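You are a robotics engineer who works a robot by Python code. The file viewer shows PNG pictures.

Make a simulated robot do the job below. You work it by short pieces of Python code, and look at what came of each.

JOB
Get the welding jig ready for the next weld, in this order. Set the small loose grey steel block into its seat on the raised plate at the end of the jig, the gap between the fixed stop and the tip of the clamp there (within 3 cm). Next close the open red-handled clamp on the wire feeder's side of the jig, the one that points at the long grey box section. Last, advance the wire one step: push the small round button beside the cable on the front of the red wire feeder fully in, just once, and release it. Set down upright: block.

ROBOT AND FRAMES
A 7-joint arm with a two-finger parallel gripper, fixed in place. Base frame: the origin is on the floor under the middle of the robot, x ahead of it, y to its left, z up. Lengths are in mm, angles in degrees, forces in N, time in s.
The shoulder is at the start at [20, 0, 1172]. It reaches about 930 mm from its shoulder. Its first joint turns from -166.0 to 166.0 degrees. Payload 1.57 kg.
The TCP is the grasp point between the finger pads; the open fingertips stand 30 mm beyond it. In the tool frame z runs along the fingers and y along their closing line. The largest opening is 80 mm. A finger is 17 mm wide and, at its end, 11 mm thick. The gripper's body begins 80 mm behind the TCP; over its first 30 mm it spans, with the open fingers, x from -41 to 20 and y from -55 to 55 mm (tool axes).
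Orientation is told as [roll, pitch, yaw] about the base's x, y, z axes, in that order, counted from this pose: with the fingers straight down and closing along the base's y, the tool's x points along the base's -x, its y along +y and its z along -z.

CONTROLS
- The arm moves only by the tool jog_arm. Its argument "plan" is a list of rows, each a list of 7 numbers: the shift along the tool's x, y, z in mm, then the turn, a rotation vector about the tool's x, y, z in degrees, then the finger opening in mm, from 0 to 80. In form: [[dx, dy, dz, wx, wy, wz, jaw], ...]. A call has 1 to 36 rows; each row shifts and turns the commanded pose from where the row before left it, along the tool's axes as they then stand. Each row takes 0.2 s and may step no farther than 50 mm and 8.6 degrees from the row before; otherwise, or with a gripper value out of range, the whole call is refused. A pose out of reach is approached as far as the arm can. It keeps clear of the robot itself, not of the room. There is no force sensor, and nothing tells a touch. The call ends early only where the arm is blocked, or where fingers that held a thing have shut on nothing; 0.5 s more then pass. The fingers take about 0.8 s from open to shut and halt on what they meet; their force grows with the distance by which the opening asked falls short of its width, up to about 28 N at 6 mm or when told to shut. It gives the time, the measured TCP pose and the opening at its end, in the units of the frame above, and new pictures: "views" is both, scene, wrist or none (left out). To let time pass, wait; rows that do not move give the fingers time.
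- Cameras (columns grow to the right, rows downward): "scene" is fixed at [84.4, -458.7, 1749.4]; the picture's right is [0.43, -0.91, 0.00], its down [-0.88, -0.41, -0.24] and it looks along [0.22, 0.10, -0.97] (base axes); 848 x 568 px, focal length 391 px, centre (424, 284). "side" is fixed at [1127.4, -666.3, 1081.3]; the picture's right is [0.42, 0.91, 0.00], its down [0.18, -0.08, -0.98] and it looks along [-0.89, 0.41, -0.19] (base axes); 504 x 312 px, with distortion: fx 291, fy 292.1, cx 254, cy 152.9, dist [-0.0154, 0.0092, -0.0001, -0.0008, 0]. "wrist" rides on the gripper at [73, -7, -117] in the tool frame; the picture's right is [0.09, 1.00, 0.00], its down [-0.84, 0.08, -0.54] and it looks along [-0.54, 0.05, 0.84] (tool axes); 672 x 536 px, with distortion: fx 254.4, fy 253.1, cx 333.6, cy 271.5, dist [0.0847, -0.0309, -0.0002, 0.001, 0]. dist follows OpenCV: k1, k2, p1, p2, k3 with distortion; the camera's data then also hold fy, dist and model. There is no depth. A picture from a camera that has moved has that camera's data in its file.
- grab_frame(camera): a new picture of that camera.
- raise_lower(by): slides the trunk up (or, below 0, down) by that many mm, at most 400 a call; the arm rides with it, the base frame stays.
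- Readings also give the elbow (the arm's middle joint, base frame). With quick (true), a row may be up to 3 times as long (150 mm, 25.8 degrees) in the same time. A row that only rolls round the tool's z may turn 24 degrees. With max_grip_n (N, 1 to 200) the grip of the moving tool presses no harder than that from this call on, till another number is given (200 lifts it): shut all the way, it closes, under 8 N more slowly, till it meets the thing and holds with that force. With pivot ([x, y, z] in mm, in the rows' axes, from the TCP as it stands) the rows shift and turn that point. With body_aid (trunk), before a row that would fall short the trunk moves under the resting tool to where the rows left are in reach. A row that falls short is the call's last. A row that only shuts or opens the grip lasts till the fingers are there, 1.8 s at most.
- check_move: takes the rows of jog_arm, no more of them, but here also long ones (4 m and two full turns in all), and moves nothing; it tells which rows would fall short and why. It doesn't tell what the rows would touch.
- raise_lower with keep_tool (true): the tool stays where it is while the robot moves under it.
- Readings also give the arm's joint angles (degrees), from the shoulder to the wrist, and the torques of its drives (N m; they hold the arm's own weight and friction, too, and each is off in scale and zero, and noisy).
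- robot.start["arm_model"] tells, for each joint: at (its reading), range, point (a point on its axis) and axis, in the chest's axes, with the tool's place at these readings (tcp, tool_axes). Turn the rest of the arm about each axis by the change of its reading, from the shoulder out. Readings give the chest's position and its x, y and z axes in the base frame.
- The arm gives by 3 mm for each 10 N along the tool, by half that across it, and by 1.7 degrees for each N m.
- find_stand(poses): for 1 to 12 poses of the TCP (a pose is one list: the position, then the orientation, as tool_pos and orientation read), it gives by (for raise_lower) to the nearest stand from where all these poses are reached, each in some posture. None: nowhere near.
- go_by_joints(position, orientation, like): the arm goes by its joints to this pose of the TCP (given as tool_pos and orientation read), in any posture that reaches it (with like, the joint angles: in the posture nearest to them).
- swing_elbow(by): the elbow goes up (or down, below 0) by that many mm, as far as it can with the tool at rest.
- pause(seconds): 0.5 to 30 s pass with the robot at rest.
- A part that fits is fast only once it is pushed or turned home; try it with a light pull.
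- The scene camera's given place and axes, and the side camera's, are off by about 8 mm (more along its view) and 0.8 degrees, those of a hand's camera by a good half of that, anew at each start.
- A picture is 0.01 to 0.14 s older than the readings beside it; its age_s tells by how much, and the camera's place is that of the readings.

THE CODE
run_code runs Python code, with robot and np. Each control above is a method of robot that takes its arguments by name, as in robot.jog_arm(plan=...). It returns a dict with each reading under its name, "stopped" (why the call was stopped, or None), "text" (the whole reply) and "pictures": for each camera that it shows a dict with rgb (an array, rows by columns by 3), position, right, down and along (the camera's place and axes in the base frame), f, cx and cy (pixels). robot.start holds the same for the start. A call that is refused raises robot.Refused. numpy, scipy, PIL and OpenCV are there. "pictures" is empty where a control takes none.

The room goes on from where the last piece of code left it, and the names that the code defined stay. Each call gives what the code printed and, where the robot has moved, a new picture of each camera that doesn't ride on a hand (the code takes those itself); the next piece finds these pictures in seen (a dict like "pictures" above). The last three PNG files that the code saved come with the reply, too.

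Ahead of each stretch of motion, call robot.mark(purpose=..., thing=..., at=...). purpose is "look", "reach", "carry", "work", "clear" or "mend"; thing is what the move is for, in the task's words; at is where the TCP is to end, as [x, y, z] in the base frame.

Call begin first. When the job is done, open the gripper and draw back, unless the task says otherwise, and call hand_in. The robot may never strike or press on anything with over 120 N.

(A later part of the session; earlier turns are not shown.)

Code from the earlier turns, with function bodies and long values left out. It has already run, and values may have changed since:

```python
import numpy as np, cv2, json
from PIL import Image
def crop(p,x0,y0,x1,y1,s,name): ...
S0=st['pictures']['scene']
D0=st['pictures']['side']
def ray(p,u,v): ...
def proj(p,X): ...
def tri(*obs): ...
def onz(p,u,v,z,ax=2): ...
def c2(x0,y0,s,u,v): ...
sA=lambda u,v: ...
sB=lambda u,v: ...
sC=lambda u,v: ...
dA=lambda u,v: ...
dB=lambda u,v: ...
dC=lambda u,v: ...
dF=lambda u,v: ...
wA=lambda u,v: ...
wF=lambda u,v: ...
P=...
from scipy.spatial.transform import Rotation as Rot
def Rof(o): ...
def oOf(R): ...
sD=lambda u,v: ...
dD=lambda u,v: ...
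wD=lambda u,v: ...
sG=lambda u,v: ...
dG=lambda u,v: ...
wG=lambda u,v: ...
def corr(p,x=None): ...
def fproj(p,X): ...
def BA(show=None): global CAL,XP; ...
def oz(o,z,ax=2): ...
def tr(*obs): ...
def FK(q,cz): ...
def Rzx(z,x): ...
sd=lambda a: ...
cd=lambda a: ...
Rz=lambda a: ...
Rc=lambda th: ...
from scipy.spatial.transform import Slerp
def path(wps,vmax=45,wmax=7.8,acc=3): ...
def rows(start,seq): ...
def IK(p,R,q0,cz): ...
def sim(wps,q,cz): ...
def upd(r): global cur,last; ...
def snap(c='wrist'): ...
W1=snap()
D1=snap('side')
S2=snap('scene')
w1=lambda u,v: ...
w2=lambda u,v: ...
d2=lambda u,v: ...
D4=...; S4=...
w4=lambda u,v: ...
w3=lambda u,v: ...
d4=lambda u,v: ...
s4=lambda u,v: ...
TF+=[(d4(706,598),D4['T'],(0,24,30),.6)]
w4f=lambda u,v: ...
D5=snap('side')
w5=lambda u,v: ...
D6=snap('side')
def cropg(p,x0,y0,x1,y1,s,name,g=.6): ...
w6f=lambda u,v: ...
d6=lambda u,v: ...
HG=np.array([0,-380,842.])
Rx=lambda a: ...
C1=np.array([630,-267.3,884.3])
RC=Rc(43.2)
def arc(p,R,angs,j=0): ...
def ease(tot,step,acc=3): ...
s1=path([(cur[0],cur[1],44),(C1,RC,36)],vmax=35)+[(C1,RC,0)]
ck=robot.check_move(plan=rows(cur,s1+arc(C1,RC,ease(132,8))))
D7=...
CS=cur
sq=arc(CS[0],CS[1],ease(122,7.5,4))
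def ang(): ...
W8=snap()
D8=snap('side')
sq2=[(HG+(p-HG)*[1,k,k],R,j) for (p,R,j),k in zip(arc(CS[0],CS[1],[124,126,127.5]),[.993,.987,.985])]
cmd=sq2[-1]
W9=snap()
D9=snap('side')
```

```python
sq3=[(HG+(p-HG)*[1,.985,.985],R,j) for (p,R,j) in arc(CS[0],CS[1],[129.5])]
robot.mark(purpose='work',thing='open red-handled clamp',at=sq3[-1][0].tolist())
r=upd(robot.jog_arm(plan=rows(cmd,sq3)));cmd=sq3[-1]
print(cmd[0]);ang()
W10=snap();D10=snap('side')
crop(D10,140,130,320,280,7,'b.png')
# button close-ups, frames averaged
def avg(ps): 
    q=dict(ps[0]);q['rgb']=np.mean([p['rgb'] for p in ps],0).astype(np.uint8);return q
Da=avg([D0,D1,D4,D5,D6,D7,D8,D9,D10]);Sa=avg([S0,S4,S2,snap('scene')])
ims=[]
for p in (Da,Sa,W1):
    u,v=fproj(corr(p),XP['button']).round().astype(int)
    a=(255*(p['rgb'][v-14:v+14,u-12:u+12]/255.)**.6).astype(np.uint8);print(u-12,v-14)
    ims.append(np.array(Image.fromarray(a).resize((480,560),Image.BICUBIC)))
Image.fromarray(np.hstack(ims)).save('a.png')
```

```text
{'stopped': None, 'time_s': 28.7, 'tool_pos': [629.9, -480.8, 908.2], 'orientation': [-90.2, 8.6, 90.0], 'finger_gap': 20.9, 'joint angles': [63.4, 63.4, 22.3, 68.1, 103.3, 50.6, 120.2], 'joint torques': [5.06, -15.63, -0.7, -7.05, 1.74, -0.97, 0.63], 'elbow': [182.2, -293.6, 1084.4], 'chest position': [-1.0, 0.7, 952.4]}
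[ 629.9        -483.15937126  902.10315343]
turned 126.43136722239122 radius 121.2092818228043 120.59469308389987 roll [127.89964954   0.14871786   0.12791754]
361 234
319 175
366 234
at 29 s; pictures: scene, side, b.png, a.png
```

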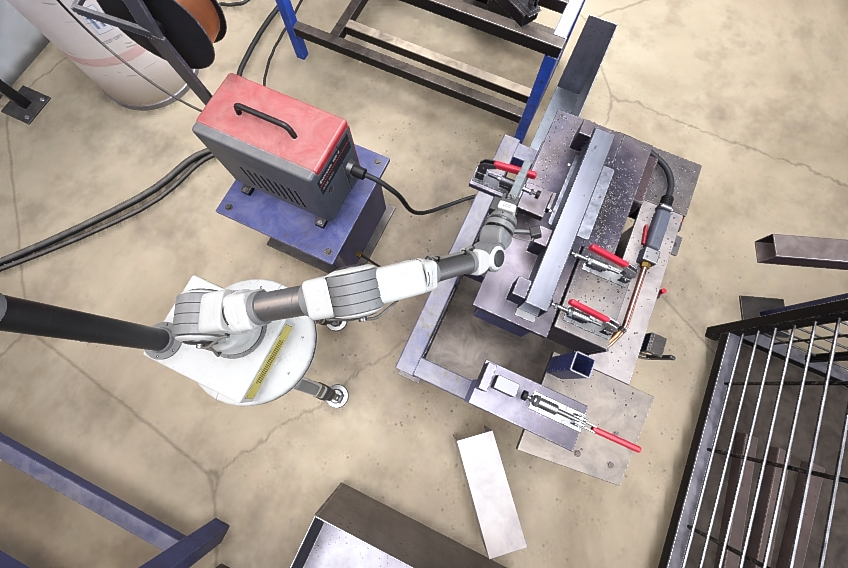

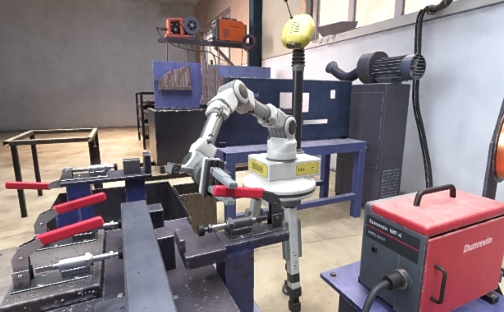

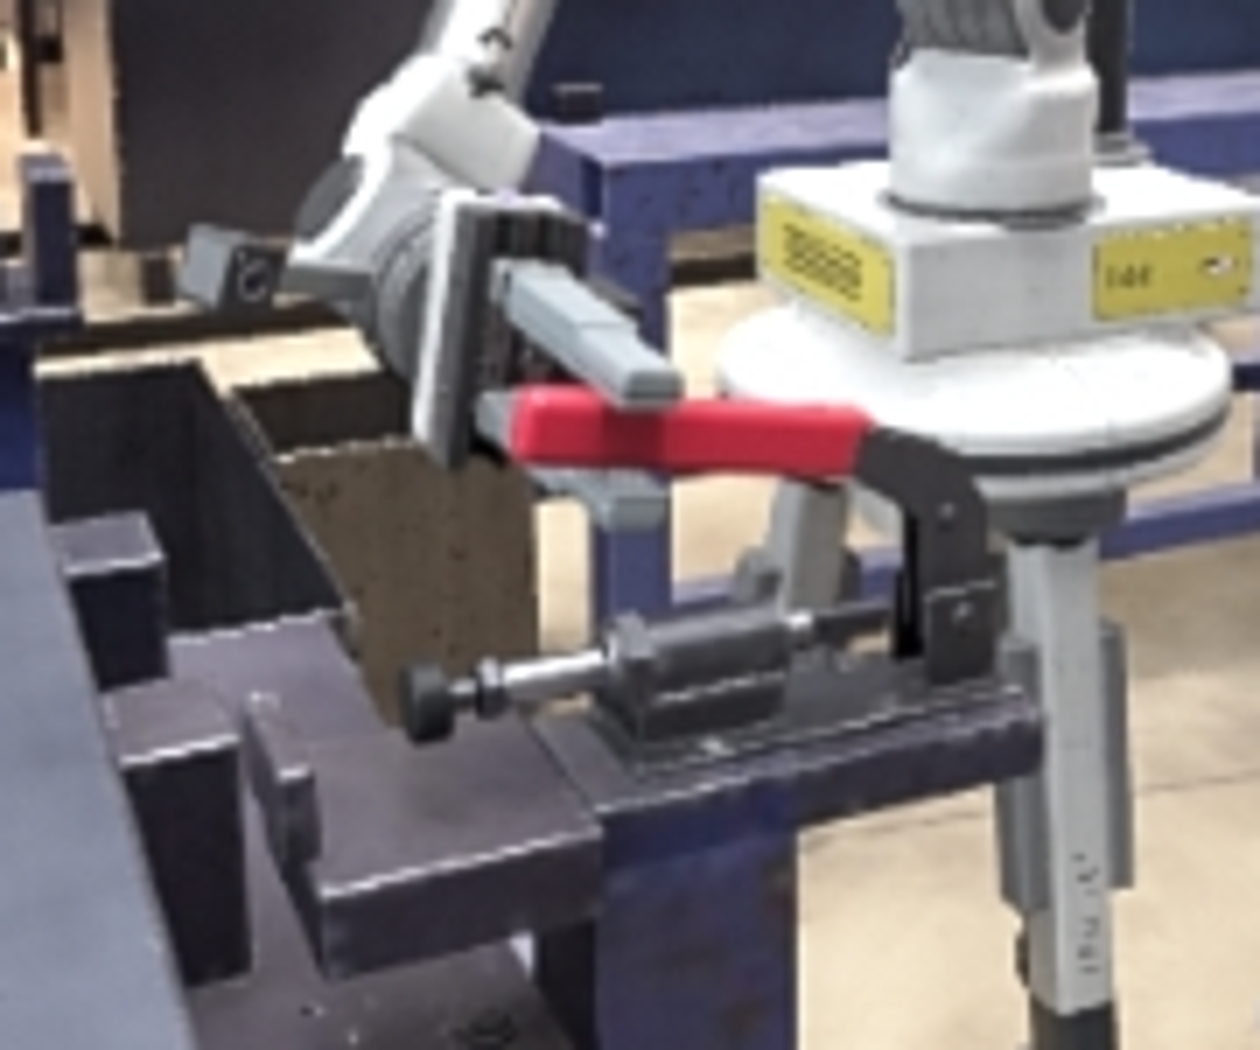

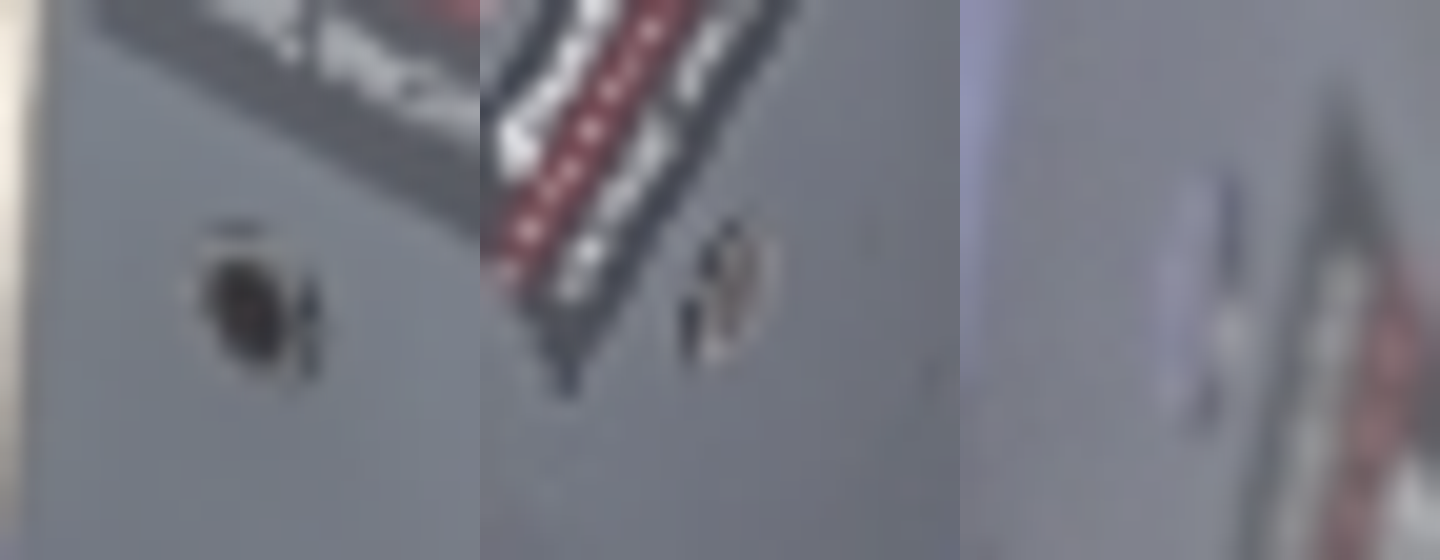

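```python
B0=np.array([519.4,57,601.])
RB=Rzx([.33,.85,-.41],[0,0,1]);CN=np.array([7,-9,29.])
HB=B0-RB@CN-[0,35,0]
Rr=Rx(126.4)@CS[1];U2=cur[0]+[-75,0,0]
s1=[(cur[0],Rr,40)]+path([(cur[0],Rr,40),(U2,Rr,40)],acc=2)
mid=Slerp([0,1],Rot.from_matrix([Rr,RB]))
wps=[(U2,Rr,40),([528,-300,835],mid(.42).as_matrix(),30),([517,-90,655],mid(.92).as_matrix(),0),(HB,RB,0)]
s2=path(wps)
ck=robot.check_move(plan=rows(cmd,s1+s2));print(len(s1+s2),ck['text'],HB)
if 'every row' in ck['text']:
    robot.mark(purpose='clear',thing='red-handled clamp',at=U2.tolist())
    r=upd(robot.jog_arm(plan=rows(cmd,s1)));cmd=s1[-1]
    if r['stopped'] is None and np.linalg.norm(cur[0]-U2)<10:
        robot.mark(purpose='reach',thing='small round button on the wire feeder',at=HB.tolist())
        r=upd(robot.jog_arm(plan=rows(cur,s2)));cmd=s2[-1]
    W11=snap();D11=snap('side');S11=snap('scene')
    cropg(W11,168,134,504,402,4,'a.png',.8);crop(D11,290,170,430,312,8,'b.png');crop(S11,290,140,410,240,9,'c.png')
```

```text
22 every row is in reach [517.17853822  -8.5895302  606.50869766]
{'stopped': None, 'time_s': 29.9, 'tool_pos': [554.8, -483.3, 910.4], 'orientation': [-90.1, 10.0, 89.8], 'finger_gap': 40.0, 'joint angles': [71.2, 56.9, 22.2, 81.8, 103.8, 56.4, 113.8], 'joint torques': [-0.16, -17.56, 2.69, -6.33, 0.34, 1.03, -0.12], 'elbow': [133.5, -298.6, 1122.9], 'chest position': [-0.3, 0.8, 952.0]}
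{'stopped': None, 'time_s': 34.0, 'tool_pos': [517.5, -7.1, 604.1], 'orientation': [0.5, 65.8, -110.9], 'finger_gap': 0.0, 'joint angles': [41.1, 76.6, 20.1, 92.8, 62.3, 51.5, 20.4], 'joint torques': [0.01, -16.67, 3.27, -2.26, 0.21, 0.93, -0.1], 'elbow': [298.2, -225.8, 1002.2], 'chest position': [-0.3, 0.8, 952.0]}
at 34 s; pictures: scene, side, a.png, b.png, c.png
```

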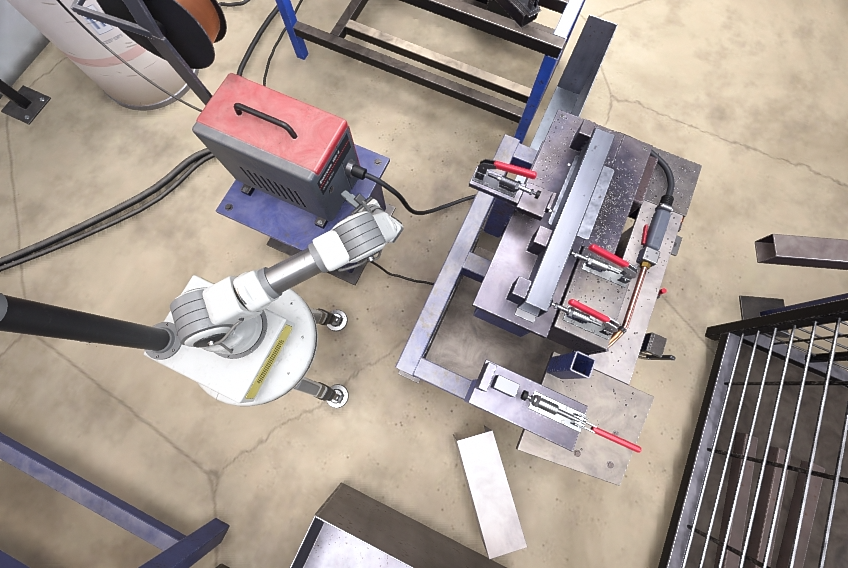

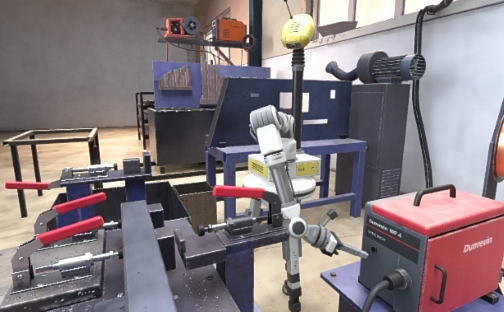

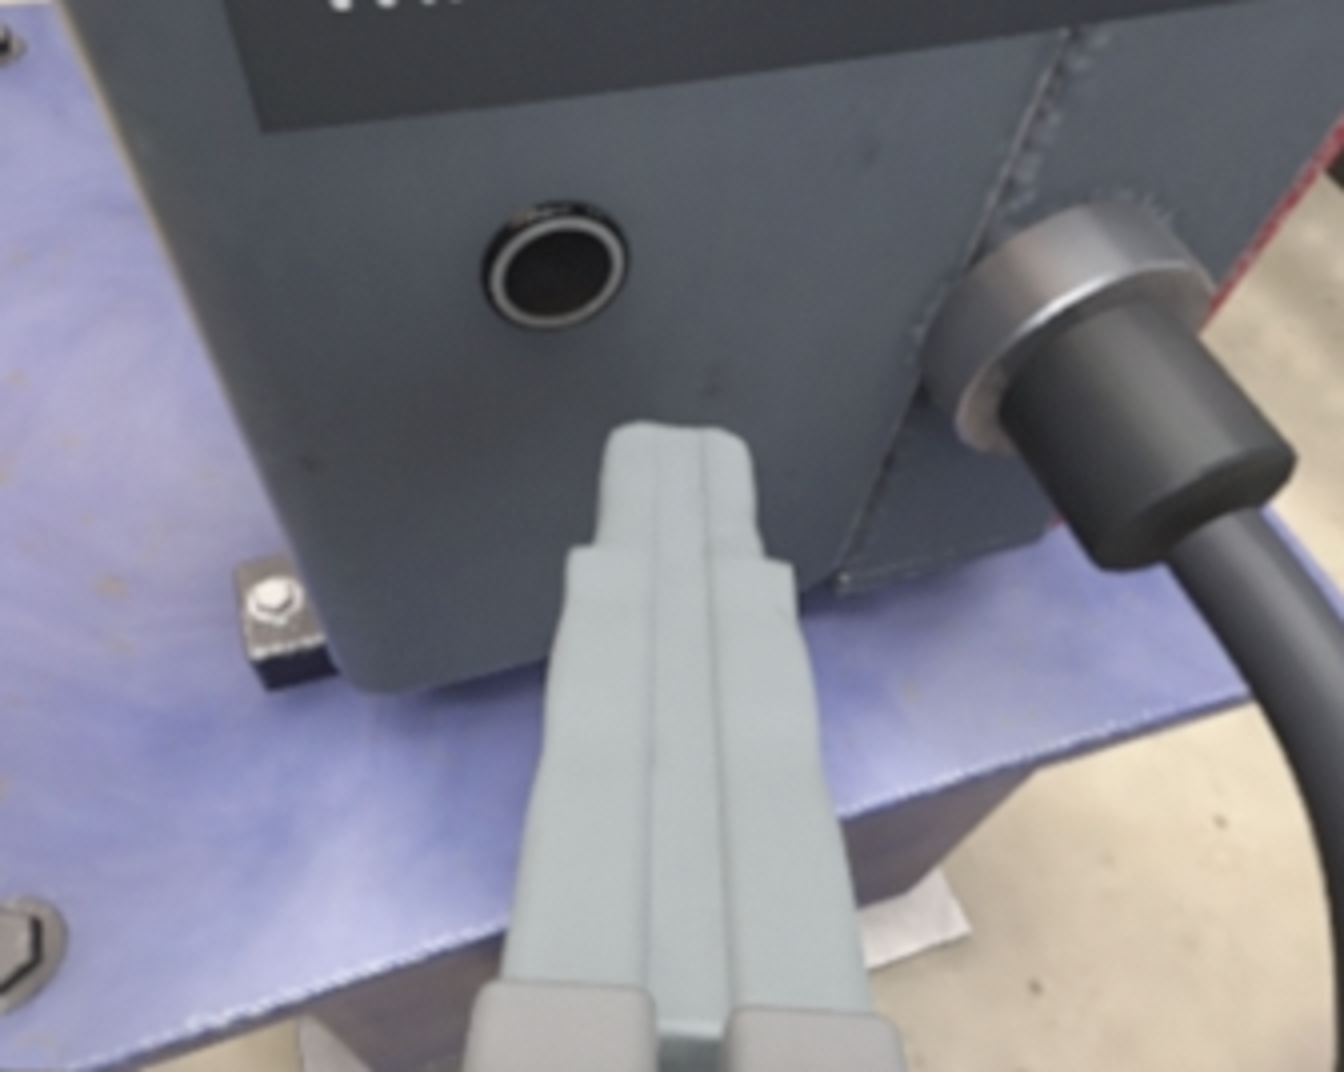

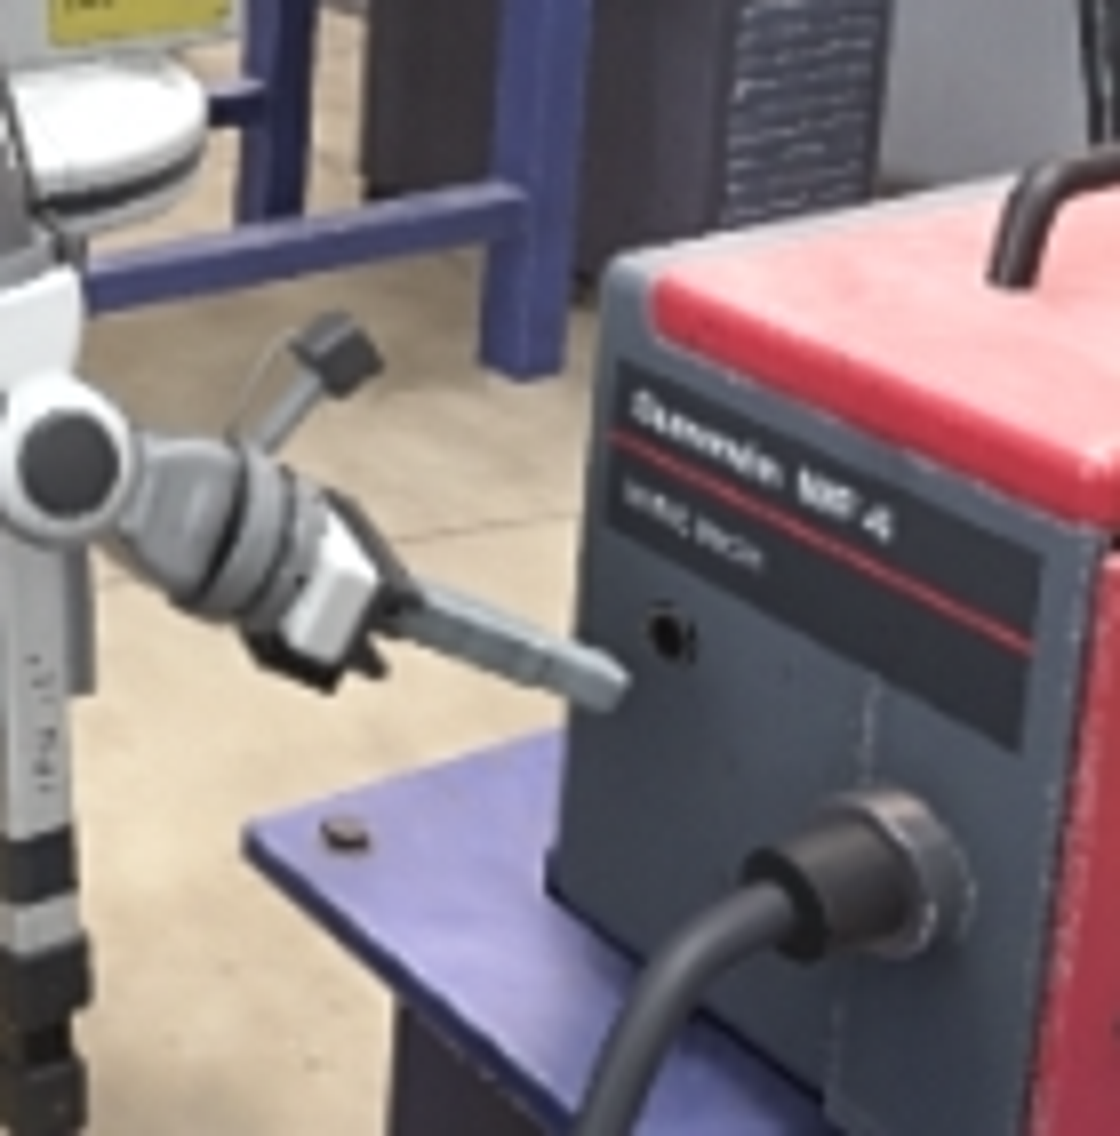

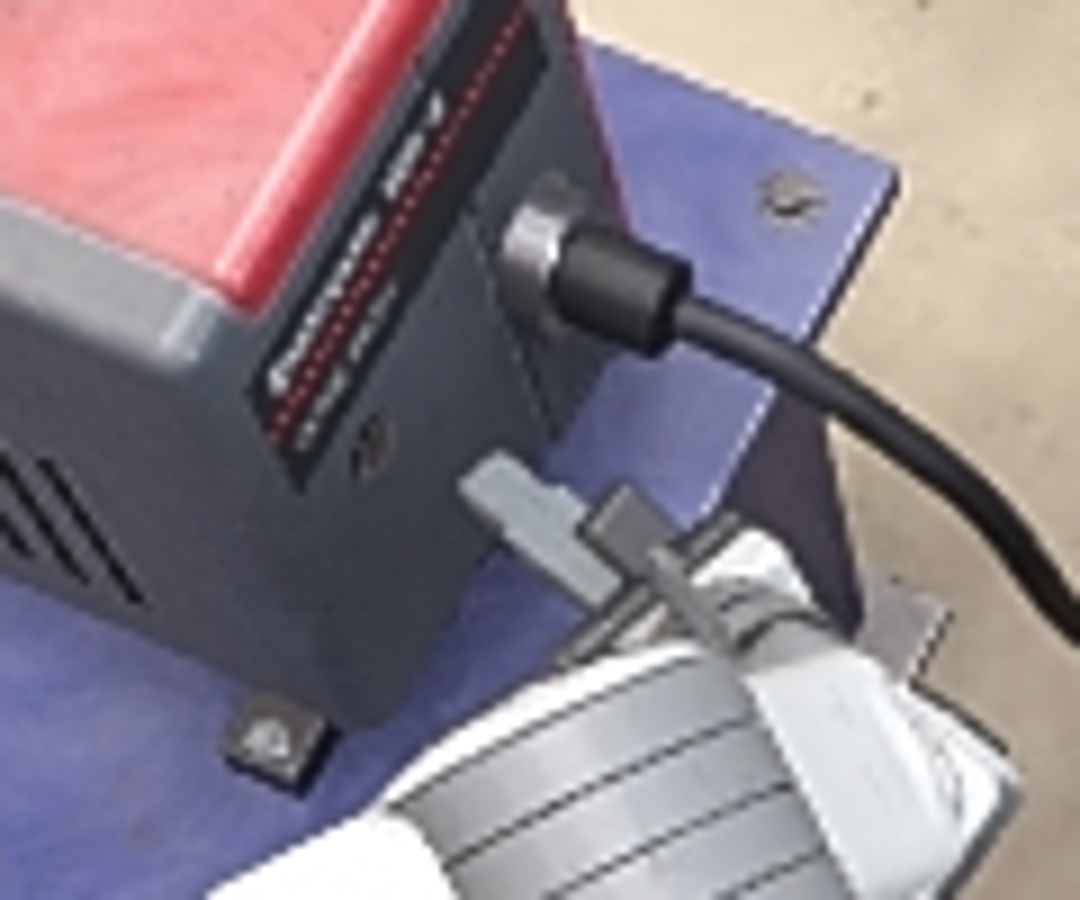

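```python
w11=lambda u,v:(W11,*c2(168,134,4,u,v))
d11=lambda u,v:(D11,*c2(290,170,8,u,v))
s11=lambda u,v:(S11,*c2(290,140,9,u,v))
P['button']=[w11(556,271),(D11,*c2(361,234,20,245,312)),(S11,*c2(319,175,20,734-480,296))]
P['label']=[w11(263,132),d11(606,527),s11(299,494)]
P['brk bolt']=[w11(274,600),s11(268,737),w2(810,461),w1(790,384)]
TF+=[(d11(617,690),D11['T'],(0,0,30),.7),(s11(478,466),S11['T'],(8,0,30),.7),(w11(681,427),W11['T'],(8,0,30),1)]
BA(['button','label','brk bolt'])
B=XP['button']
for q in [(483,275),(629,255),(492,280),(622,258),(503,277),(612,262),(566,222),(545,322)]: print(q,oz(w11(*q),B[1],1))
# finger outline in the tool frame, on the plane x=8
c=corr(W11)
for q in [(640,421),(622,426),(611,437),(605,455),(597,545),(681,427),(725,430),(745,445),(762,557)]:
    o,d=ray(c,*w11(*q)[1:]);o=cur[1].T@(o-cur[0]);d=cur[1].T@d;print(q,(o+d*(8-o[0])/d[0]).round(1))
cropg(W11,280,175,370,275,12,'a.png',.55)
crop(W11,0,0,672,536,2,'b.png')
```

```text
[[ 9.34  3.75 -0.66  0.47  0.3   0.16]
 [10.5   2.09 -5.25  0.18  0.43 -0.35]
 [-0.45 -3.95  2.75  0.47 -0.23 -0.18]]
[[1.62 1.8  1.15 0.09 0.08 0.07]
 [1.92 2.71 1.56 0.16 0.11 0.08]
 [0.37 0.39 0.71 0.05 0.05 0.08]]
button [520.3  58.1 601.9] [0.7 1.7 1.7] [0.2, 0.7, 0.4]
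label [481.3  60.9 630.8] [0.5 1.9 1.4] [0.1, 0.4, 0.0]
brk bolt [447.3 107.1 446.6] [0.7 0.7 1.1] [0.6, 0.2, 0.6, 0.5]
[[3.1, -0.0], [1.6, 0.2], [-2.1, -2.5], [-2.1, -3.5], [0.1, 0.0], [0.6, -0.1], [-0.8, -0.2], [0.4, -0.0], [0.1, 0.2], [-0.3, 0.1], [-0.4, 0.0], [1.9, -1.8], [-1.1, -1.6], [-0.2, -1.0], [-1.1, -0.4], [0.3, 0.4], [-1.8, 2.7]]
(483, 275) [508.2  58.1 603.6]
(629, 255) [533.1  58.1 602.9]
(492, 280) [509.6  58.1 602.3]
(622, 258) [531.9  58.1 602.5]
(503, 277) [511.4  58.1 602.5]
(612, 262) [530.1  58.1 602. ]
(566, 222) [522.1  58.1 611.6]
(545, 322) [518.3  58.1 591. ]
(640, 421) [ 8.  -5.3 35. ]
(622, 426) [ 8.  -8.1 32.6]
(611, 437) [ 8.  -9.6 28.4]
(605, 455) [  8.  -10.1  22.3]
(597, 545) [ 8.  -9.8 -2.7]
(681, 427) [ 8.   1.2 34.1]
(725, 430) [ 8.   8.1 34.3]
(745, 445) [ 8.  11.  29.6]
(762, 557) [ 8.  11.2 -2.4]
at 34 s; pictures: a.png, b.png
```

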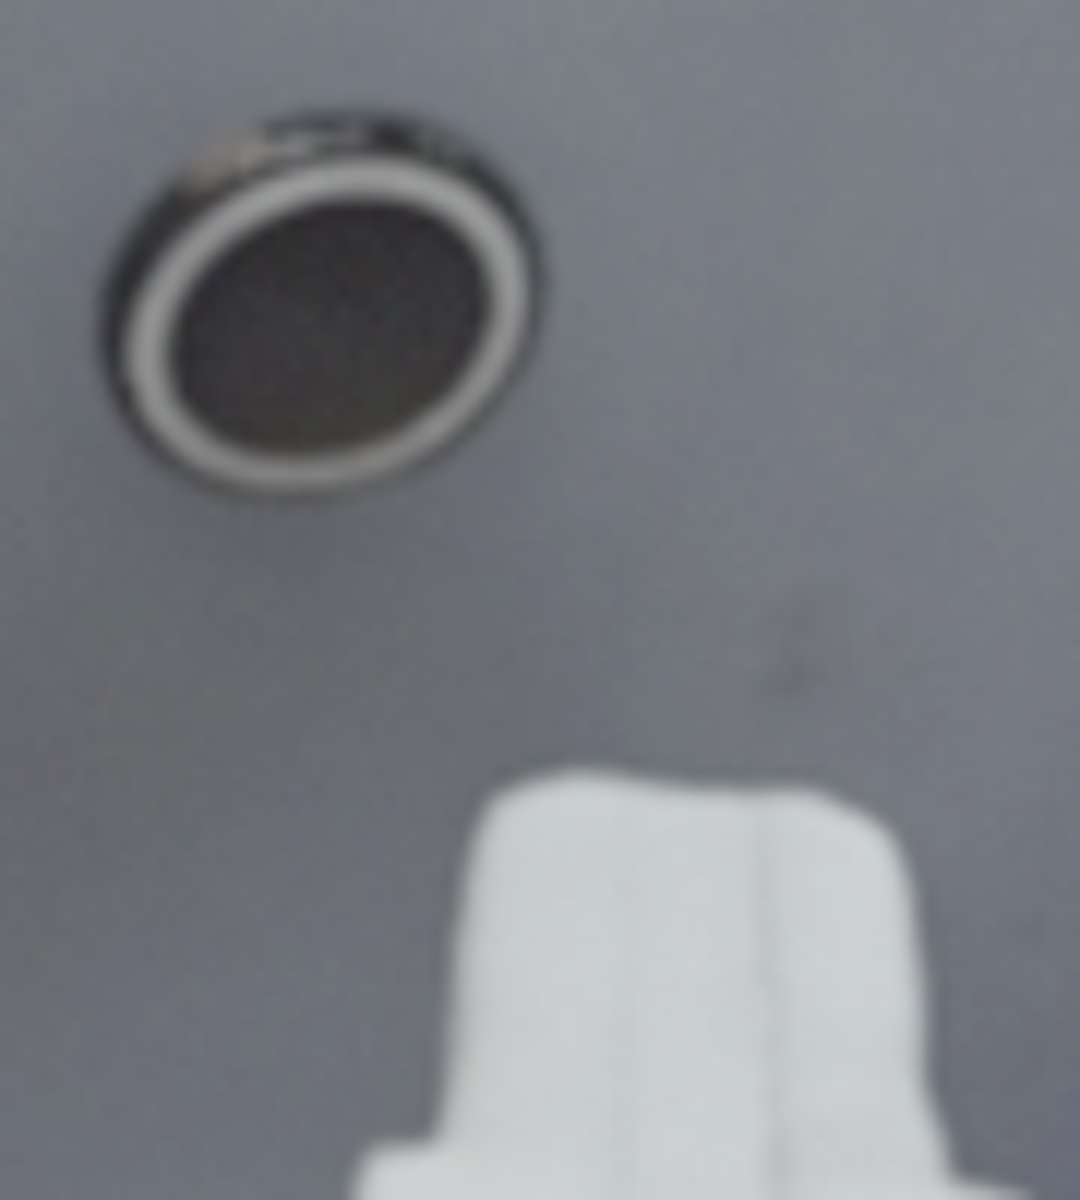

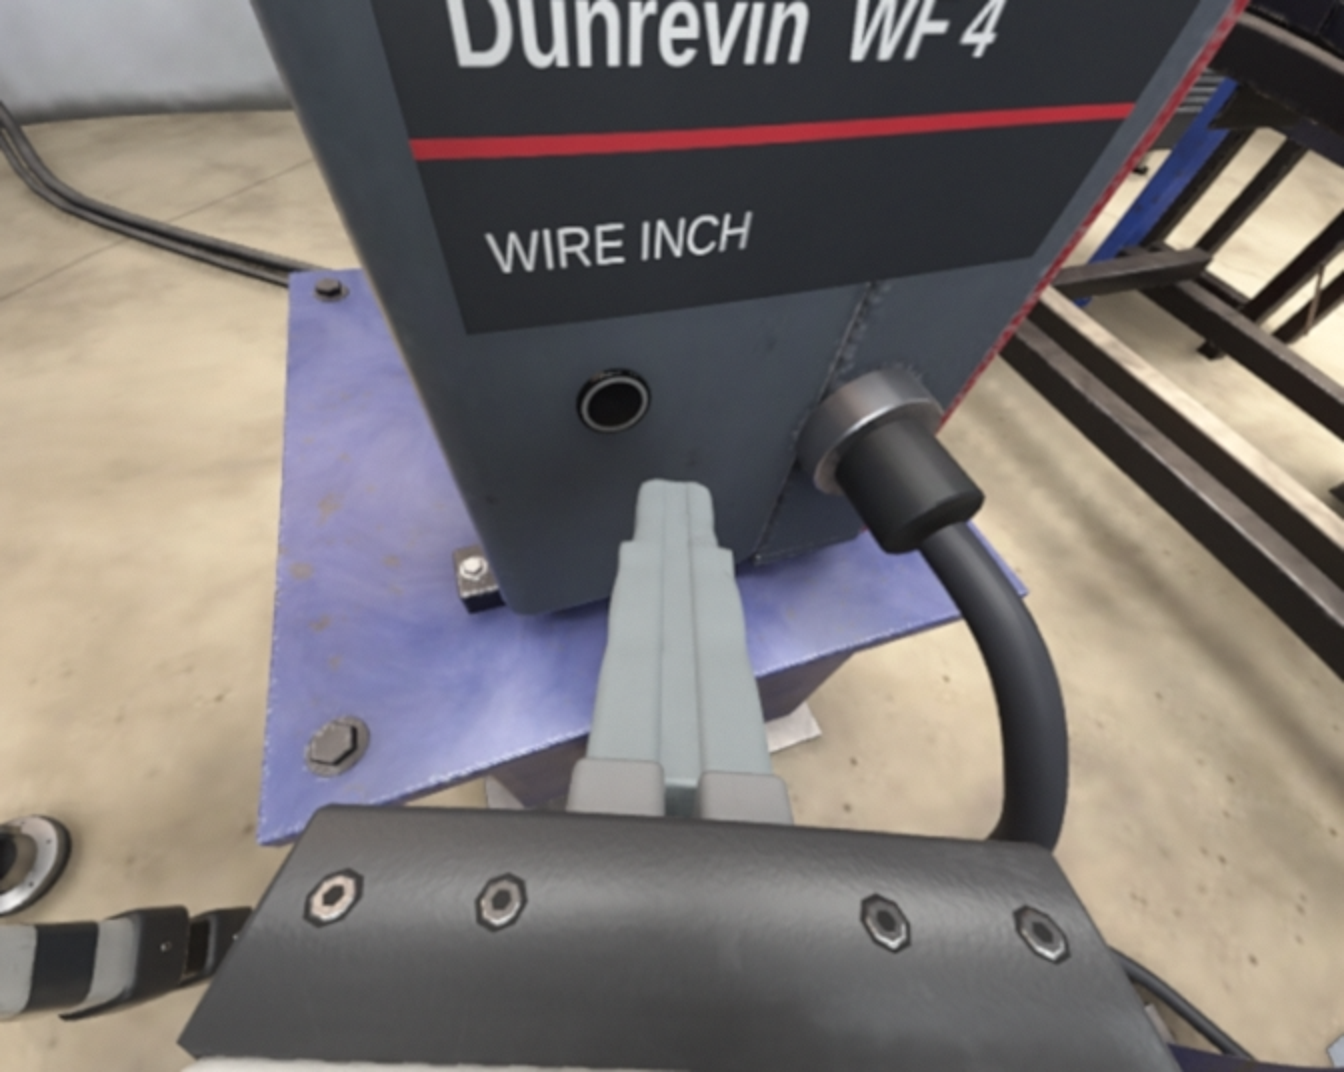

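```python
CN=np.array([9.3,-7.3,29.7])
T1=B+[-.7,-7,.8]-cur[1]@CN
robot.mark(purpose='reach',thing='small round button on the wire feeder',at=T1.tolist())
print(T1)
r=upd(robot.jog_arm(plan=rows(cur,path([(cur[0],cur[1],0),(T1,cur[1],0)],vmax=20))))
W12=snap();D12=snap('side');S12=snap('scene');free=r
print('corner',cur[0]+cur[1]@CN,B)
cropg(W12,290,190,380,280,12,'a.png',.55);cropg(D12,345,225,400,275,20,'b.png',.7);cropg(S12,310,165,370,215,18,'c.png',.7)
```

```text
[515.1346616   19.68740153 606.42214714]
{'stopped': None, 'time_s': 35.3, 'tool_pos': [513.1, 20.0, 606.0], 'orientation': [0.5, 65.8, -110.9], 'finger_gap': 0.0, 'joint angles': [40.5, 76.3, 22.2, 96.1, 64.8, 48.1, 17.8], 'joint torques': [0.35, -15.71, 3.59, -1.82, 0.21, 0.92, -0.17], 'elbow': [299.1, -224.2, 1007.6], 'chest position': [-0.3, 0.8, 952.0]}
corner [517.56706023  51.43397005 602.28235293] [520.30172183  58.12137158 601.90450008]
at 35 s; pictures: scene, side, a.png, b.png, c.png
```

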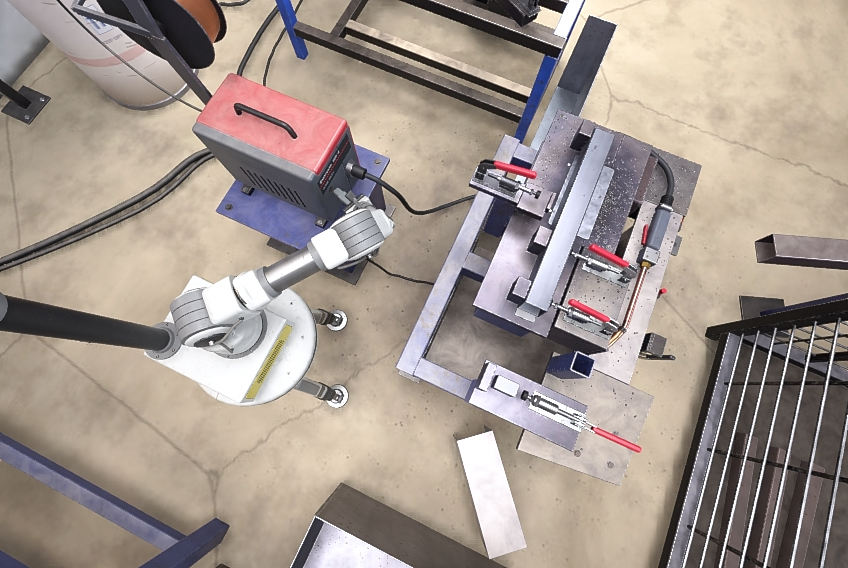

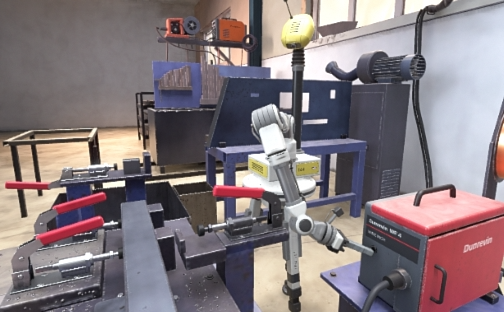

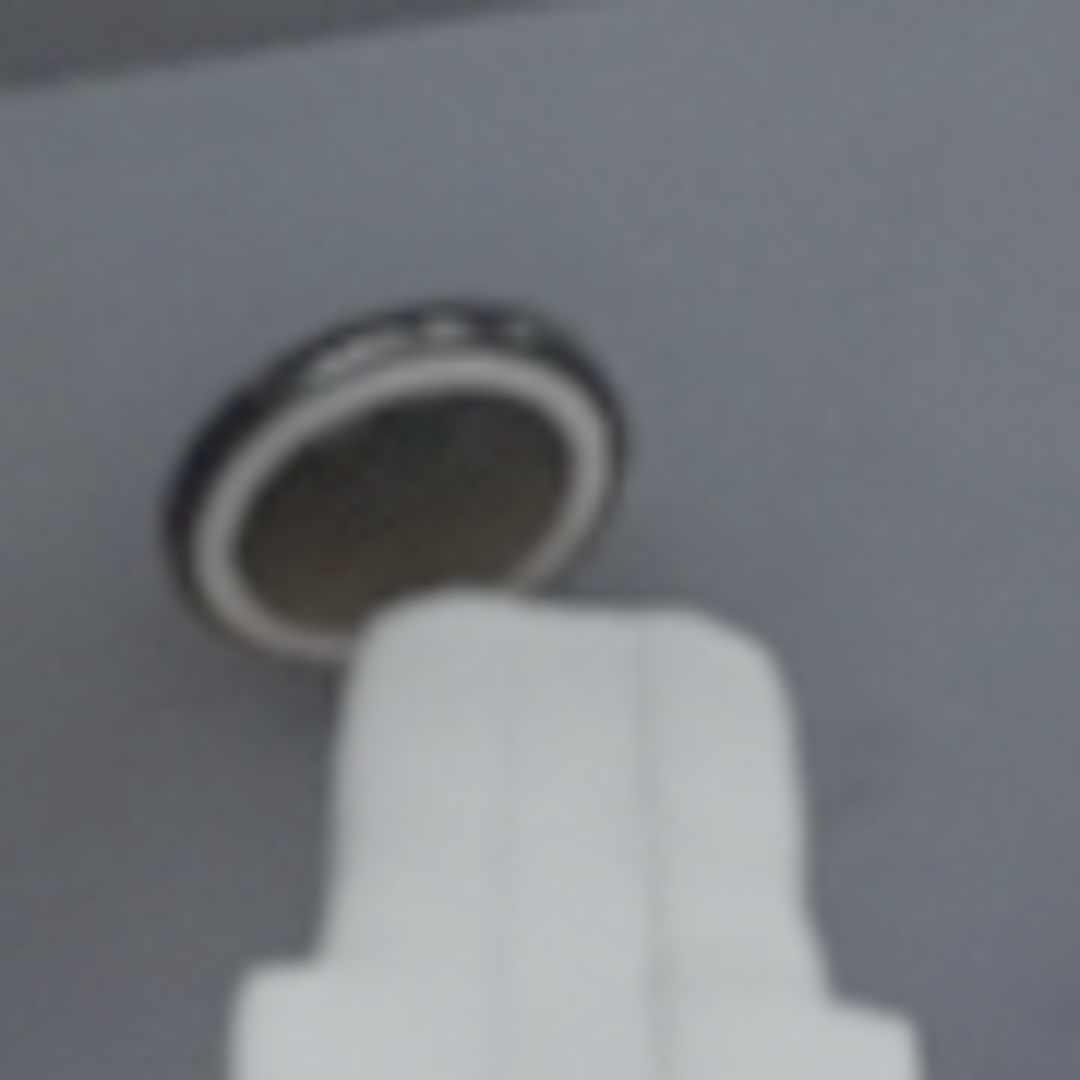

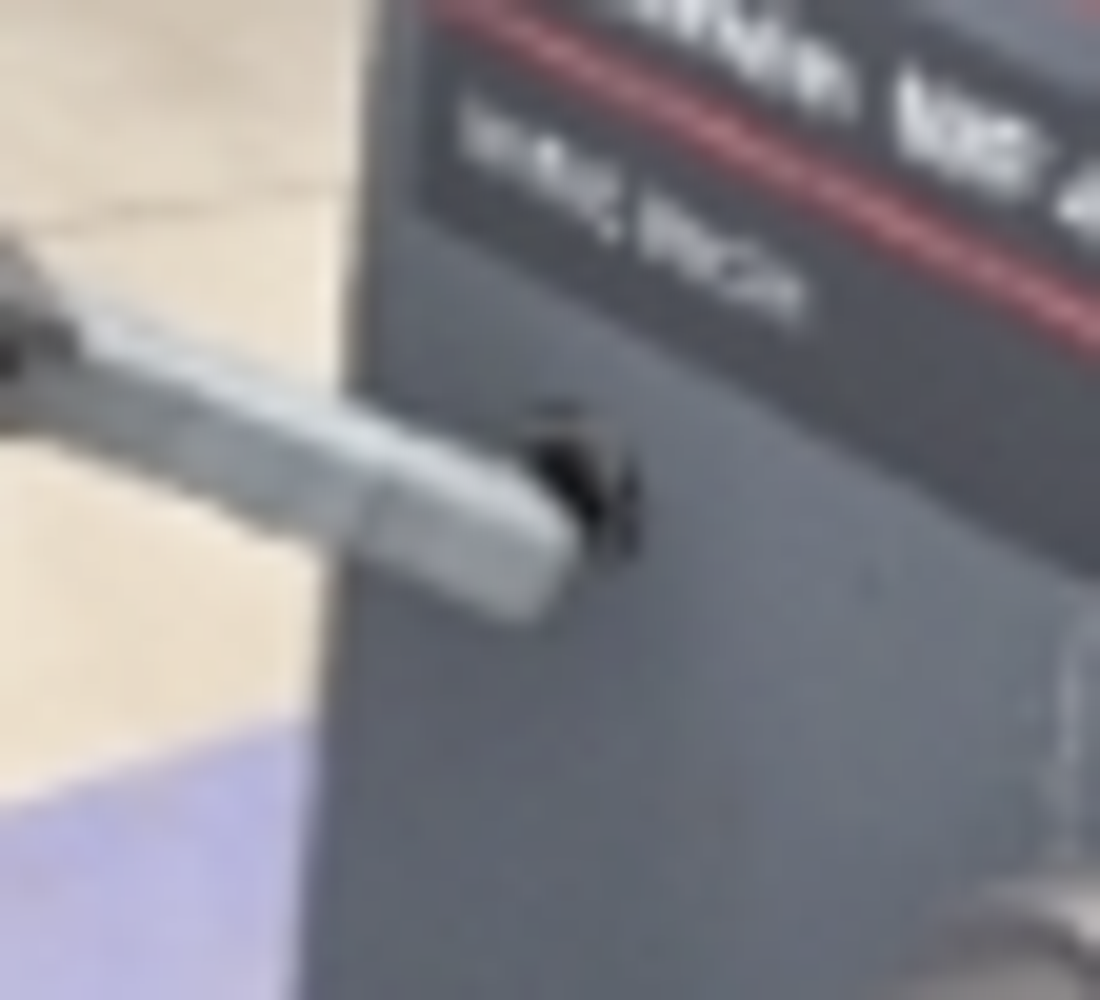

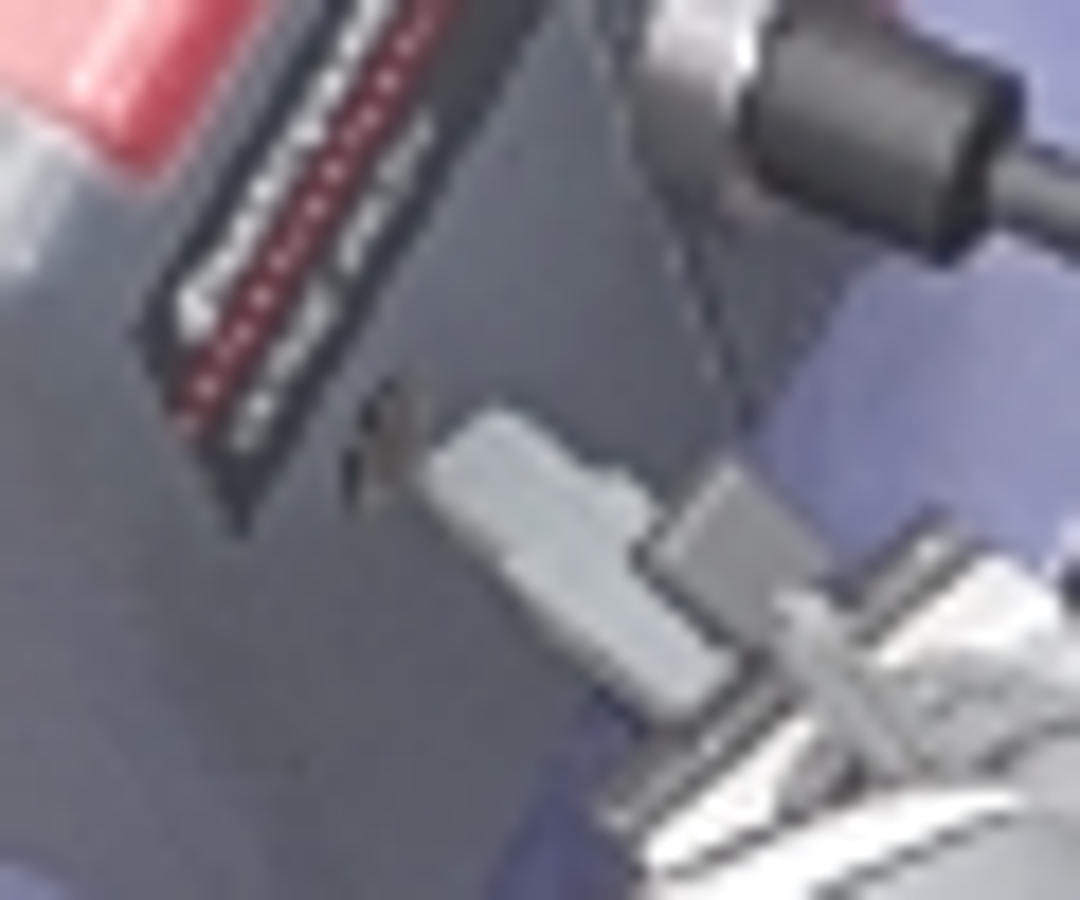

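```python
w12=lambda u,v:(W12,*c2(290,190,12,u,v))
d12=lambda u,v:(D12,*c2(345,225,20,u,v))
s12=lambda u,v:(S12,*c2(310,165,18,u,v))
b=tr(w12(402,515),P['button'][1],P['button'][2]);print('button',b,oz(w12(402,515),58.1,1),tr(w12(402,515),w11(556,271)))
print('corner',tr(w12(415,605),d12(522,468),s12(428,462)),oz(w12(415,605),51.4,1))
print('other corner',tr(w12(735,622),d12(580,530),s12(488,408)),cur[0]+cur[1]@[9.3,8.5,29.7])
for X in (cur[0]+cur[1]@CN,cur[0]+cur[1]@[8.5,9,30],cur[0]+cur[1]@[-8.5,9,30]):
    print(((fproj(corr(W12),X)-[290,190]+.5)*12).round(),((fproj(corr(D12),X)-[345,225]+.5)*20).round(),((fproj(corr(S12),X)-[310,165]+.5)*18).round())
```

```text
button (array([519.9,  57.6, 600.2]), [1.3, 0.7, 1.5]) [521.3  58.1 598.2] (array([516.4,  44.7, 614.2]), [0.2, 0.2])
corner (array([518. ,  48.3, 605.1]), [1.4, 0.5, 1.0]) [519.8  51.4 599. ]
other corner (array([533.4,  44.7, 603.1]), [1.5, 0.6, 1.1]) [532.28206465  45.68023644 602.33887282]
[376. 571.] [532. 483.] [421. 468.]
[695. 611.] [578. 540.] [492. 413.]
[656. 895.] [528. 631.] [535. 480.]
at 35 s; pictures: none, as the robot has not moved
```

```python
F0=cur
dv=np.array([.5,14.5,-.3])
sq=[(F0[0]+dv*k,F0[1],0) for k in (.25,.5,.7,.87,1)]
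robot.mark(purpose='work',thing='small round button on the wire feeder',at=(F0[0]+[.5,10,-.3]).tolist())
r=upd(robot.jog_arm(plan=rows(cur,sq),views='wrist'));cmd=sq[-1]
W13=r['pictures']['wrist']
print('moved',cur[0]-F0[0],'dtorque',np.round(np.array(r['joint torques'])-free['joint torques'],2))
def force(r,f):
    q=np.array(r['joint angles']);J=[]
    pt=lambda q:(lambda a:a[0]+a[1]@CN)(FK(q,952))
    for i in range(7):
        e=np.zeros(7);e[i]=.01;J.append((pt(q+e)-pt(q))/np.radians(.01)/1000)
    return np.linalg.lstsq(np.array(J),np.array(r['joint torques'])-f['joint torques'],rcond=None)[0].round(1)
print('force',force(r,free))
cropg(W13,290,190,380,280,12,'a.png',.55)
```

```text
{'stopped': None, 'time_s': 36.6, 'tool_pos': [515.2, 26.4, 606.0], 'orientation': [0.7, 65.6, -110.9], 'finger_gap': 0.0, 'joint angles': [40.2, 76.3, 23.0, 97.0, 66.0, 46.7, 16.9], 'joint torques': [-6.05, -12.41, 7.31, 0.43, -0.05, 1.42, -0.16], 'elbow': [300.6, -220.3, 1009.5], 'chest position': [-0.5, 0.5, 952.1]}
moved [2.1 6.4 0. ] dtorque [-6.4   3.3   3.72  2.25 -0.26  0.5   0.01]
force [ 3.5 12.7 -4.3]
at 37 s; pictures: scene, side, a.png
```

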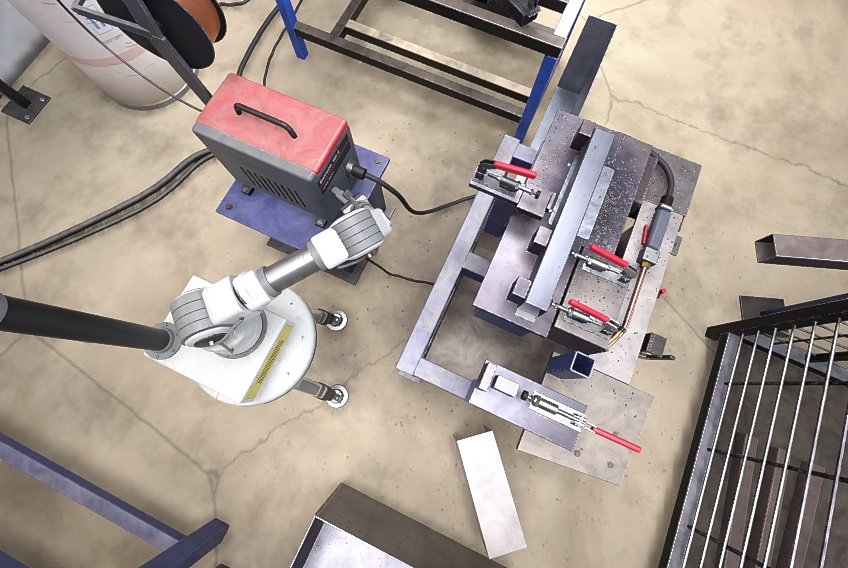

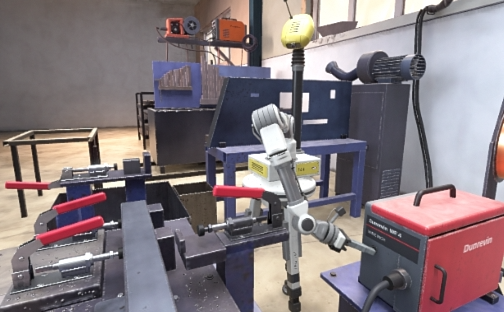

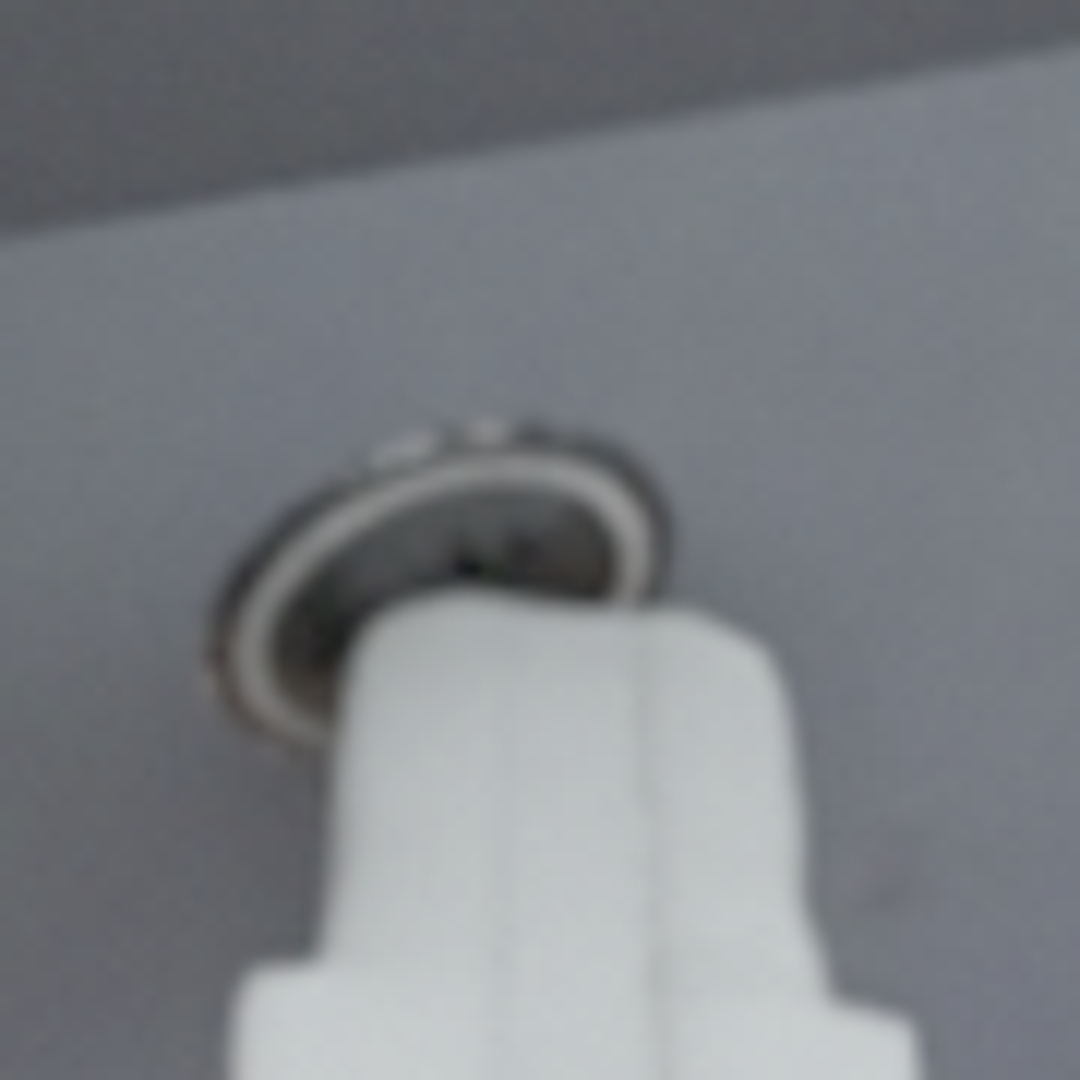

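```python
sq=[(cmd[0]+np.array([0,k,0]),cmd[1],0) for k in (2.5,5)]
r=upd(robot.jog_arm(plan=rows(cmd,sq),views='wrist'));cmd=sq[-1]
W14=r['pictures']['wrist']
print('moved',cur[0]-F0[0],'force',force(r,free))
ims=[]
for p,(x,y) in ((W12,(299,208)),(W13,(303,218)),(W14,(303,218))):
    a=(255*(p['rgb'][y:y+42,x:x+48]/255.)**.55).astype(np.uint8)
    ims.append(np.array(Image.fromarray(a).resize((480,420),Image.BICUBIC)))
Image.fromarray(np.hstack(ims)).save('b.png')
cropg(W14,290,190,380,280,12,'a.png',.55)
```

```text
{'stopped': None, 'time_s': 39.3, 'tool_pos': [515.1, 26.6, 606.1], 'orientation': [1.0, 65.2, -111.0], 'finger_gap': 0.0, 'joint angles': [40.3, 76.1, 23.1, 97.4, 66.2, 46.2, 16.6], 'joint torques': [-8.21, -11.91, 9.99, 3.49, -0.47, 2.42, -0.16], 'elbow': [300.1, -221.7, 1008.4], 'chest position': [-0.4, 0.4, 952.0]}
moved [2.  6.6 0.1] force [-0.1 17.1 -0.3]
at 39 s; pictures: scene, side, b.png, a.png
```

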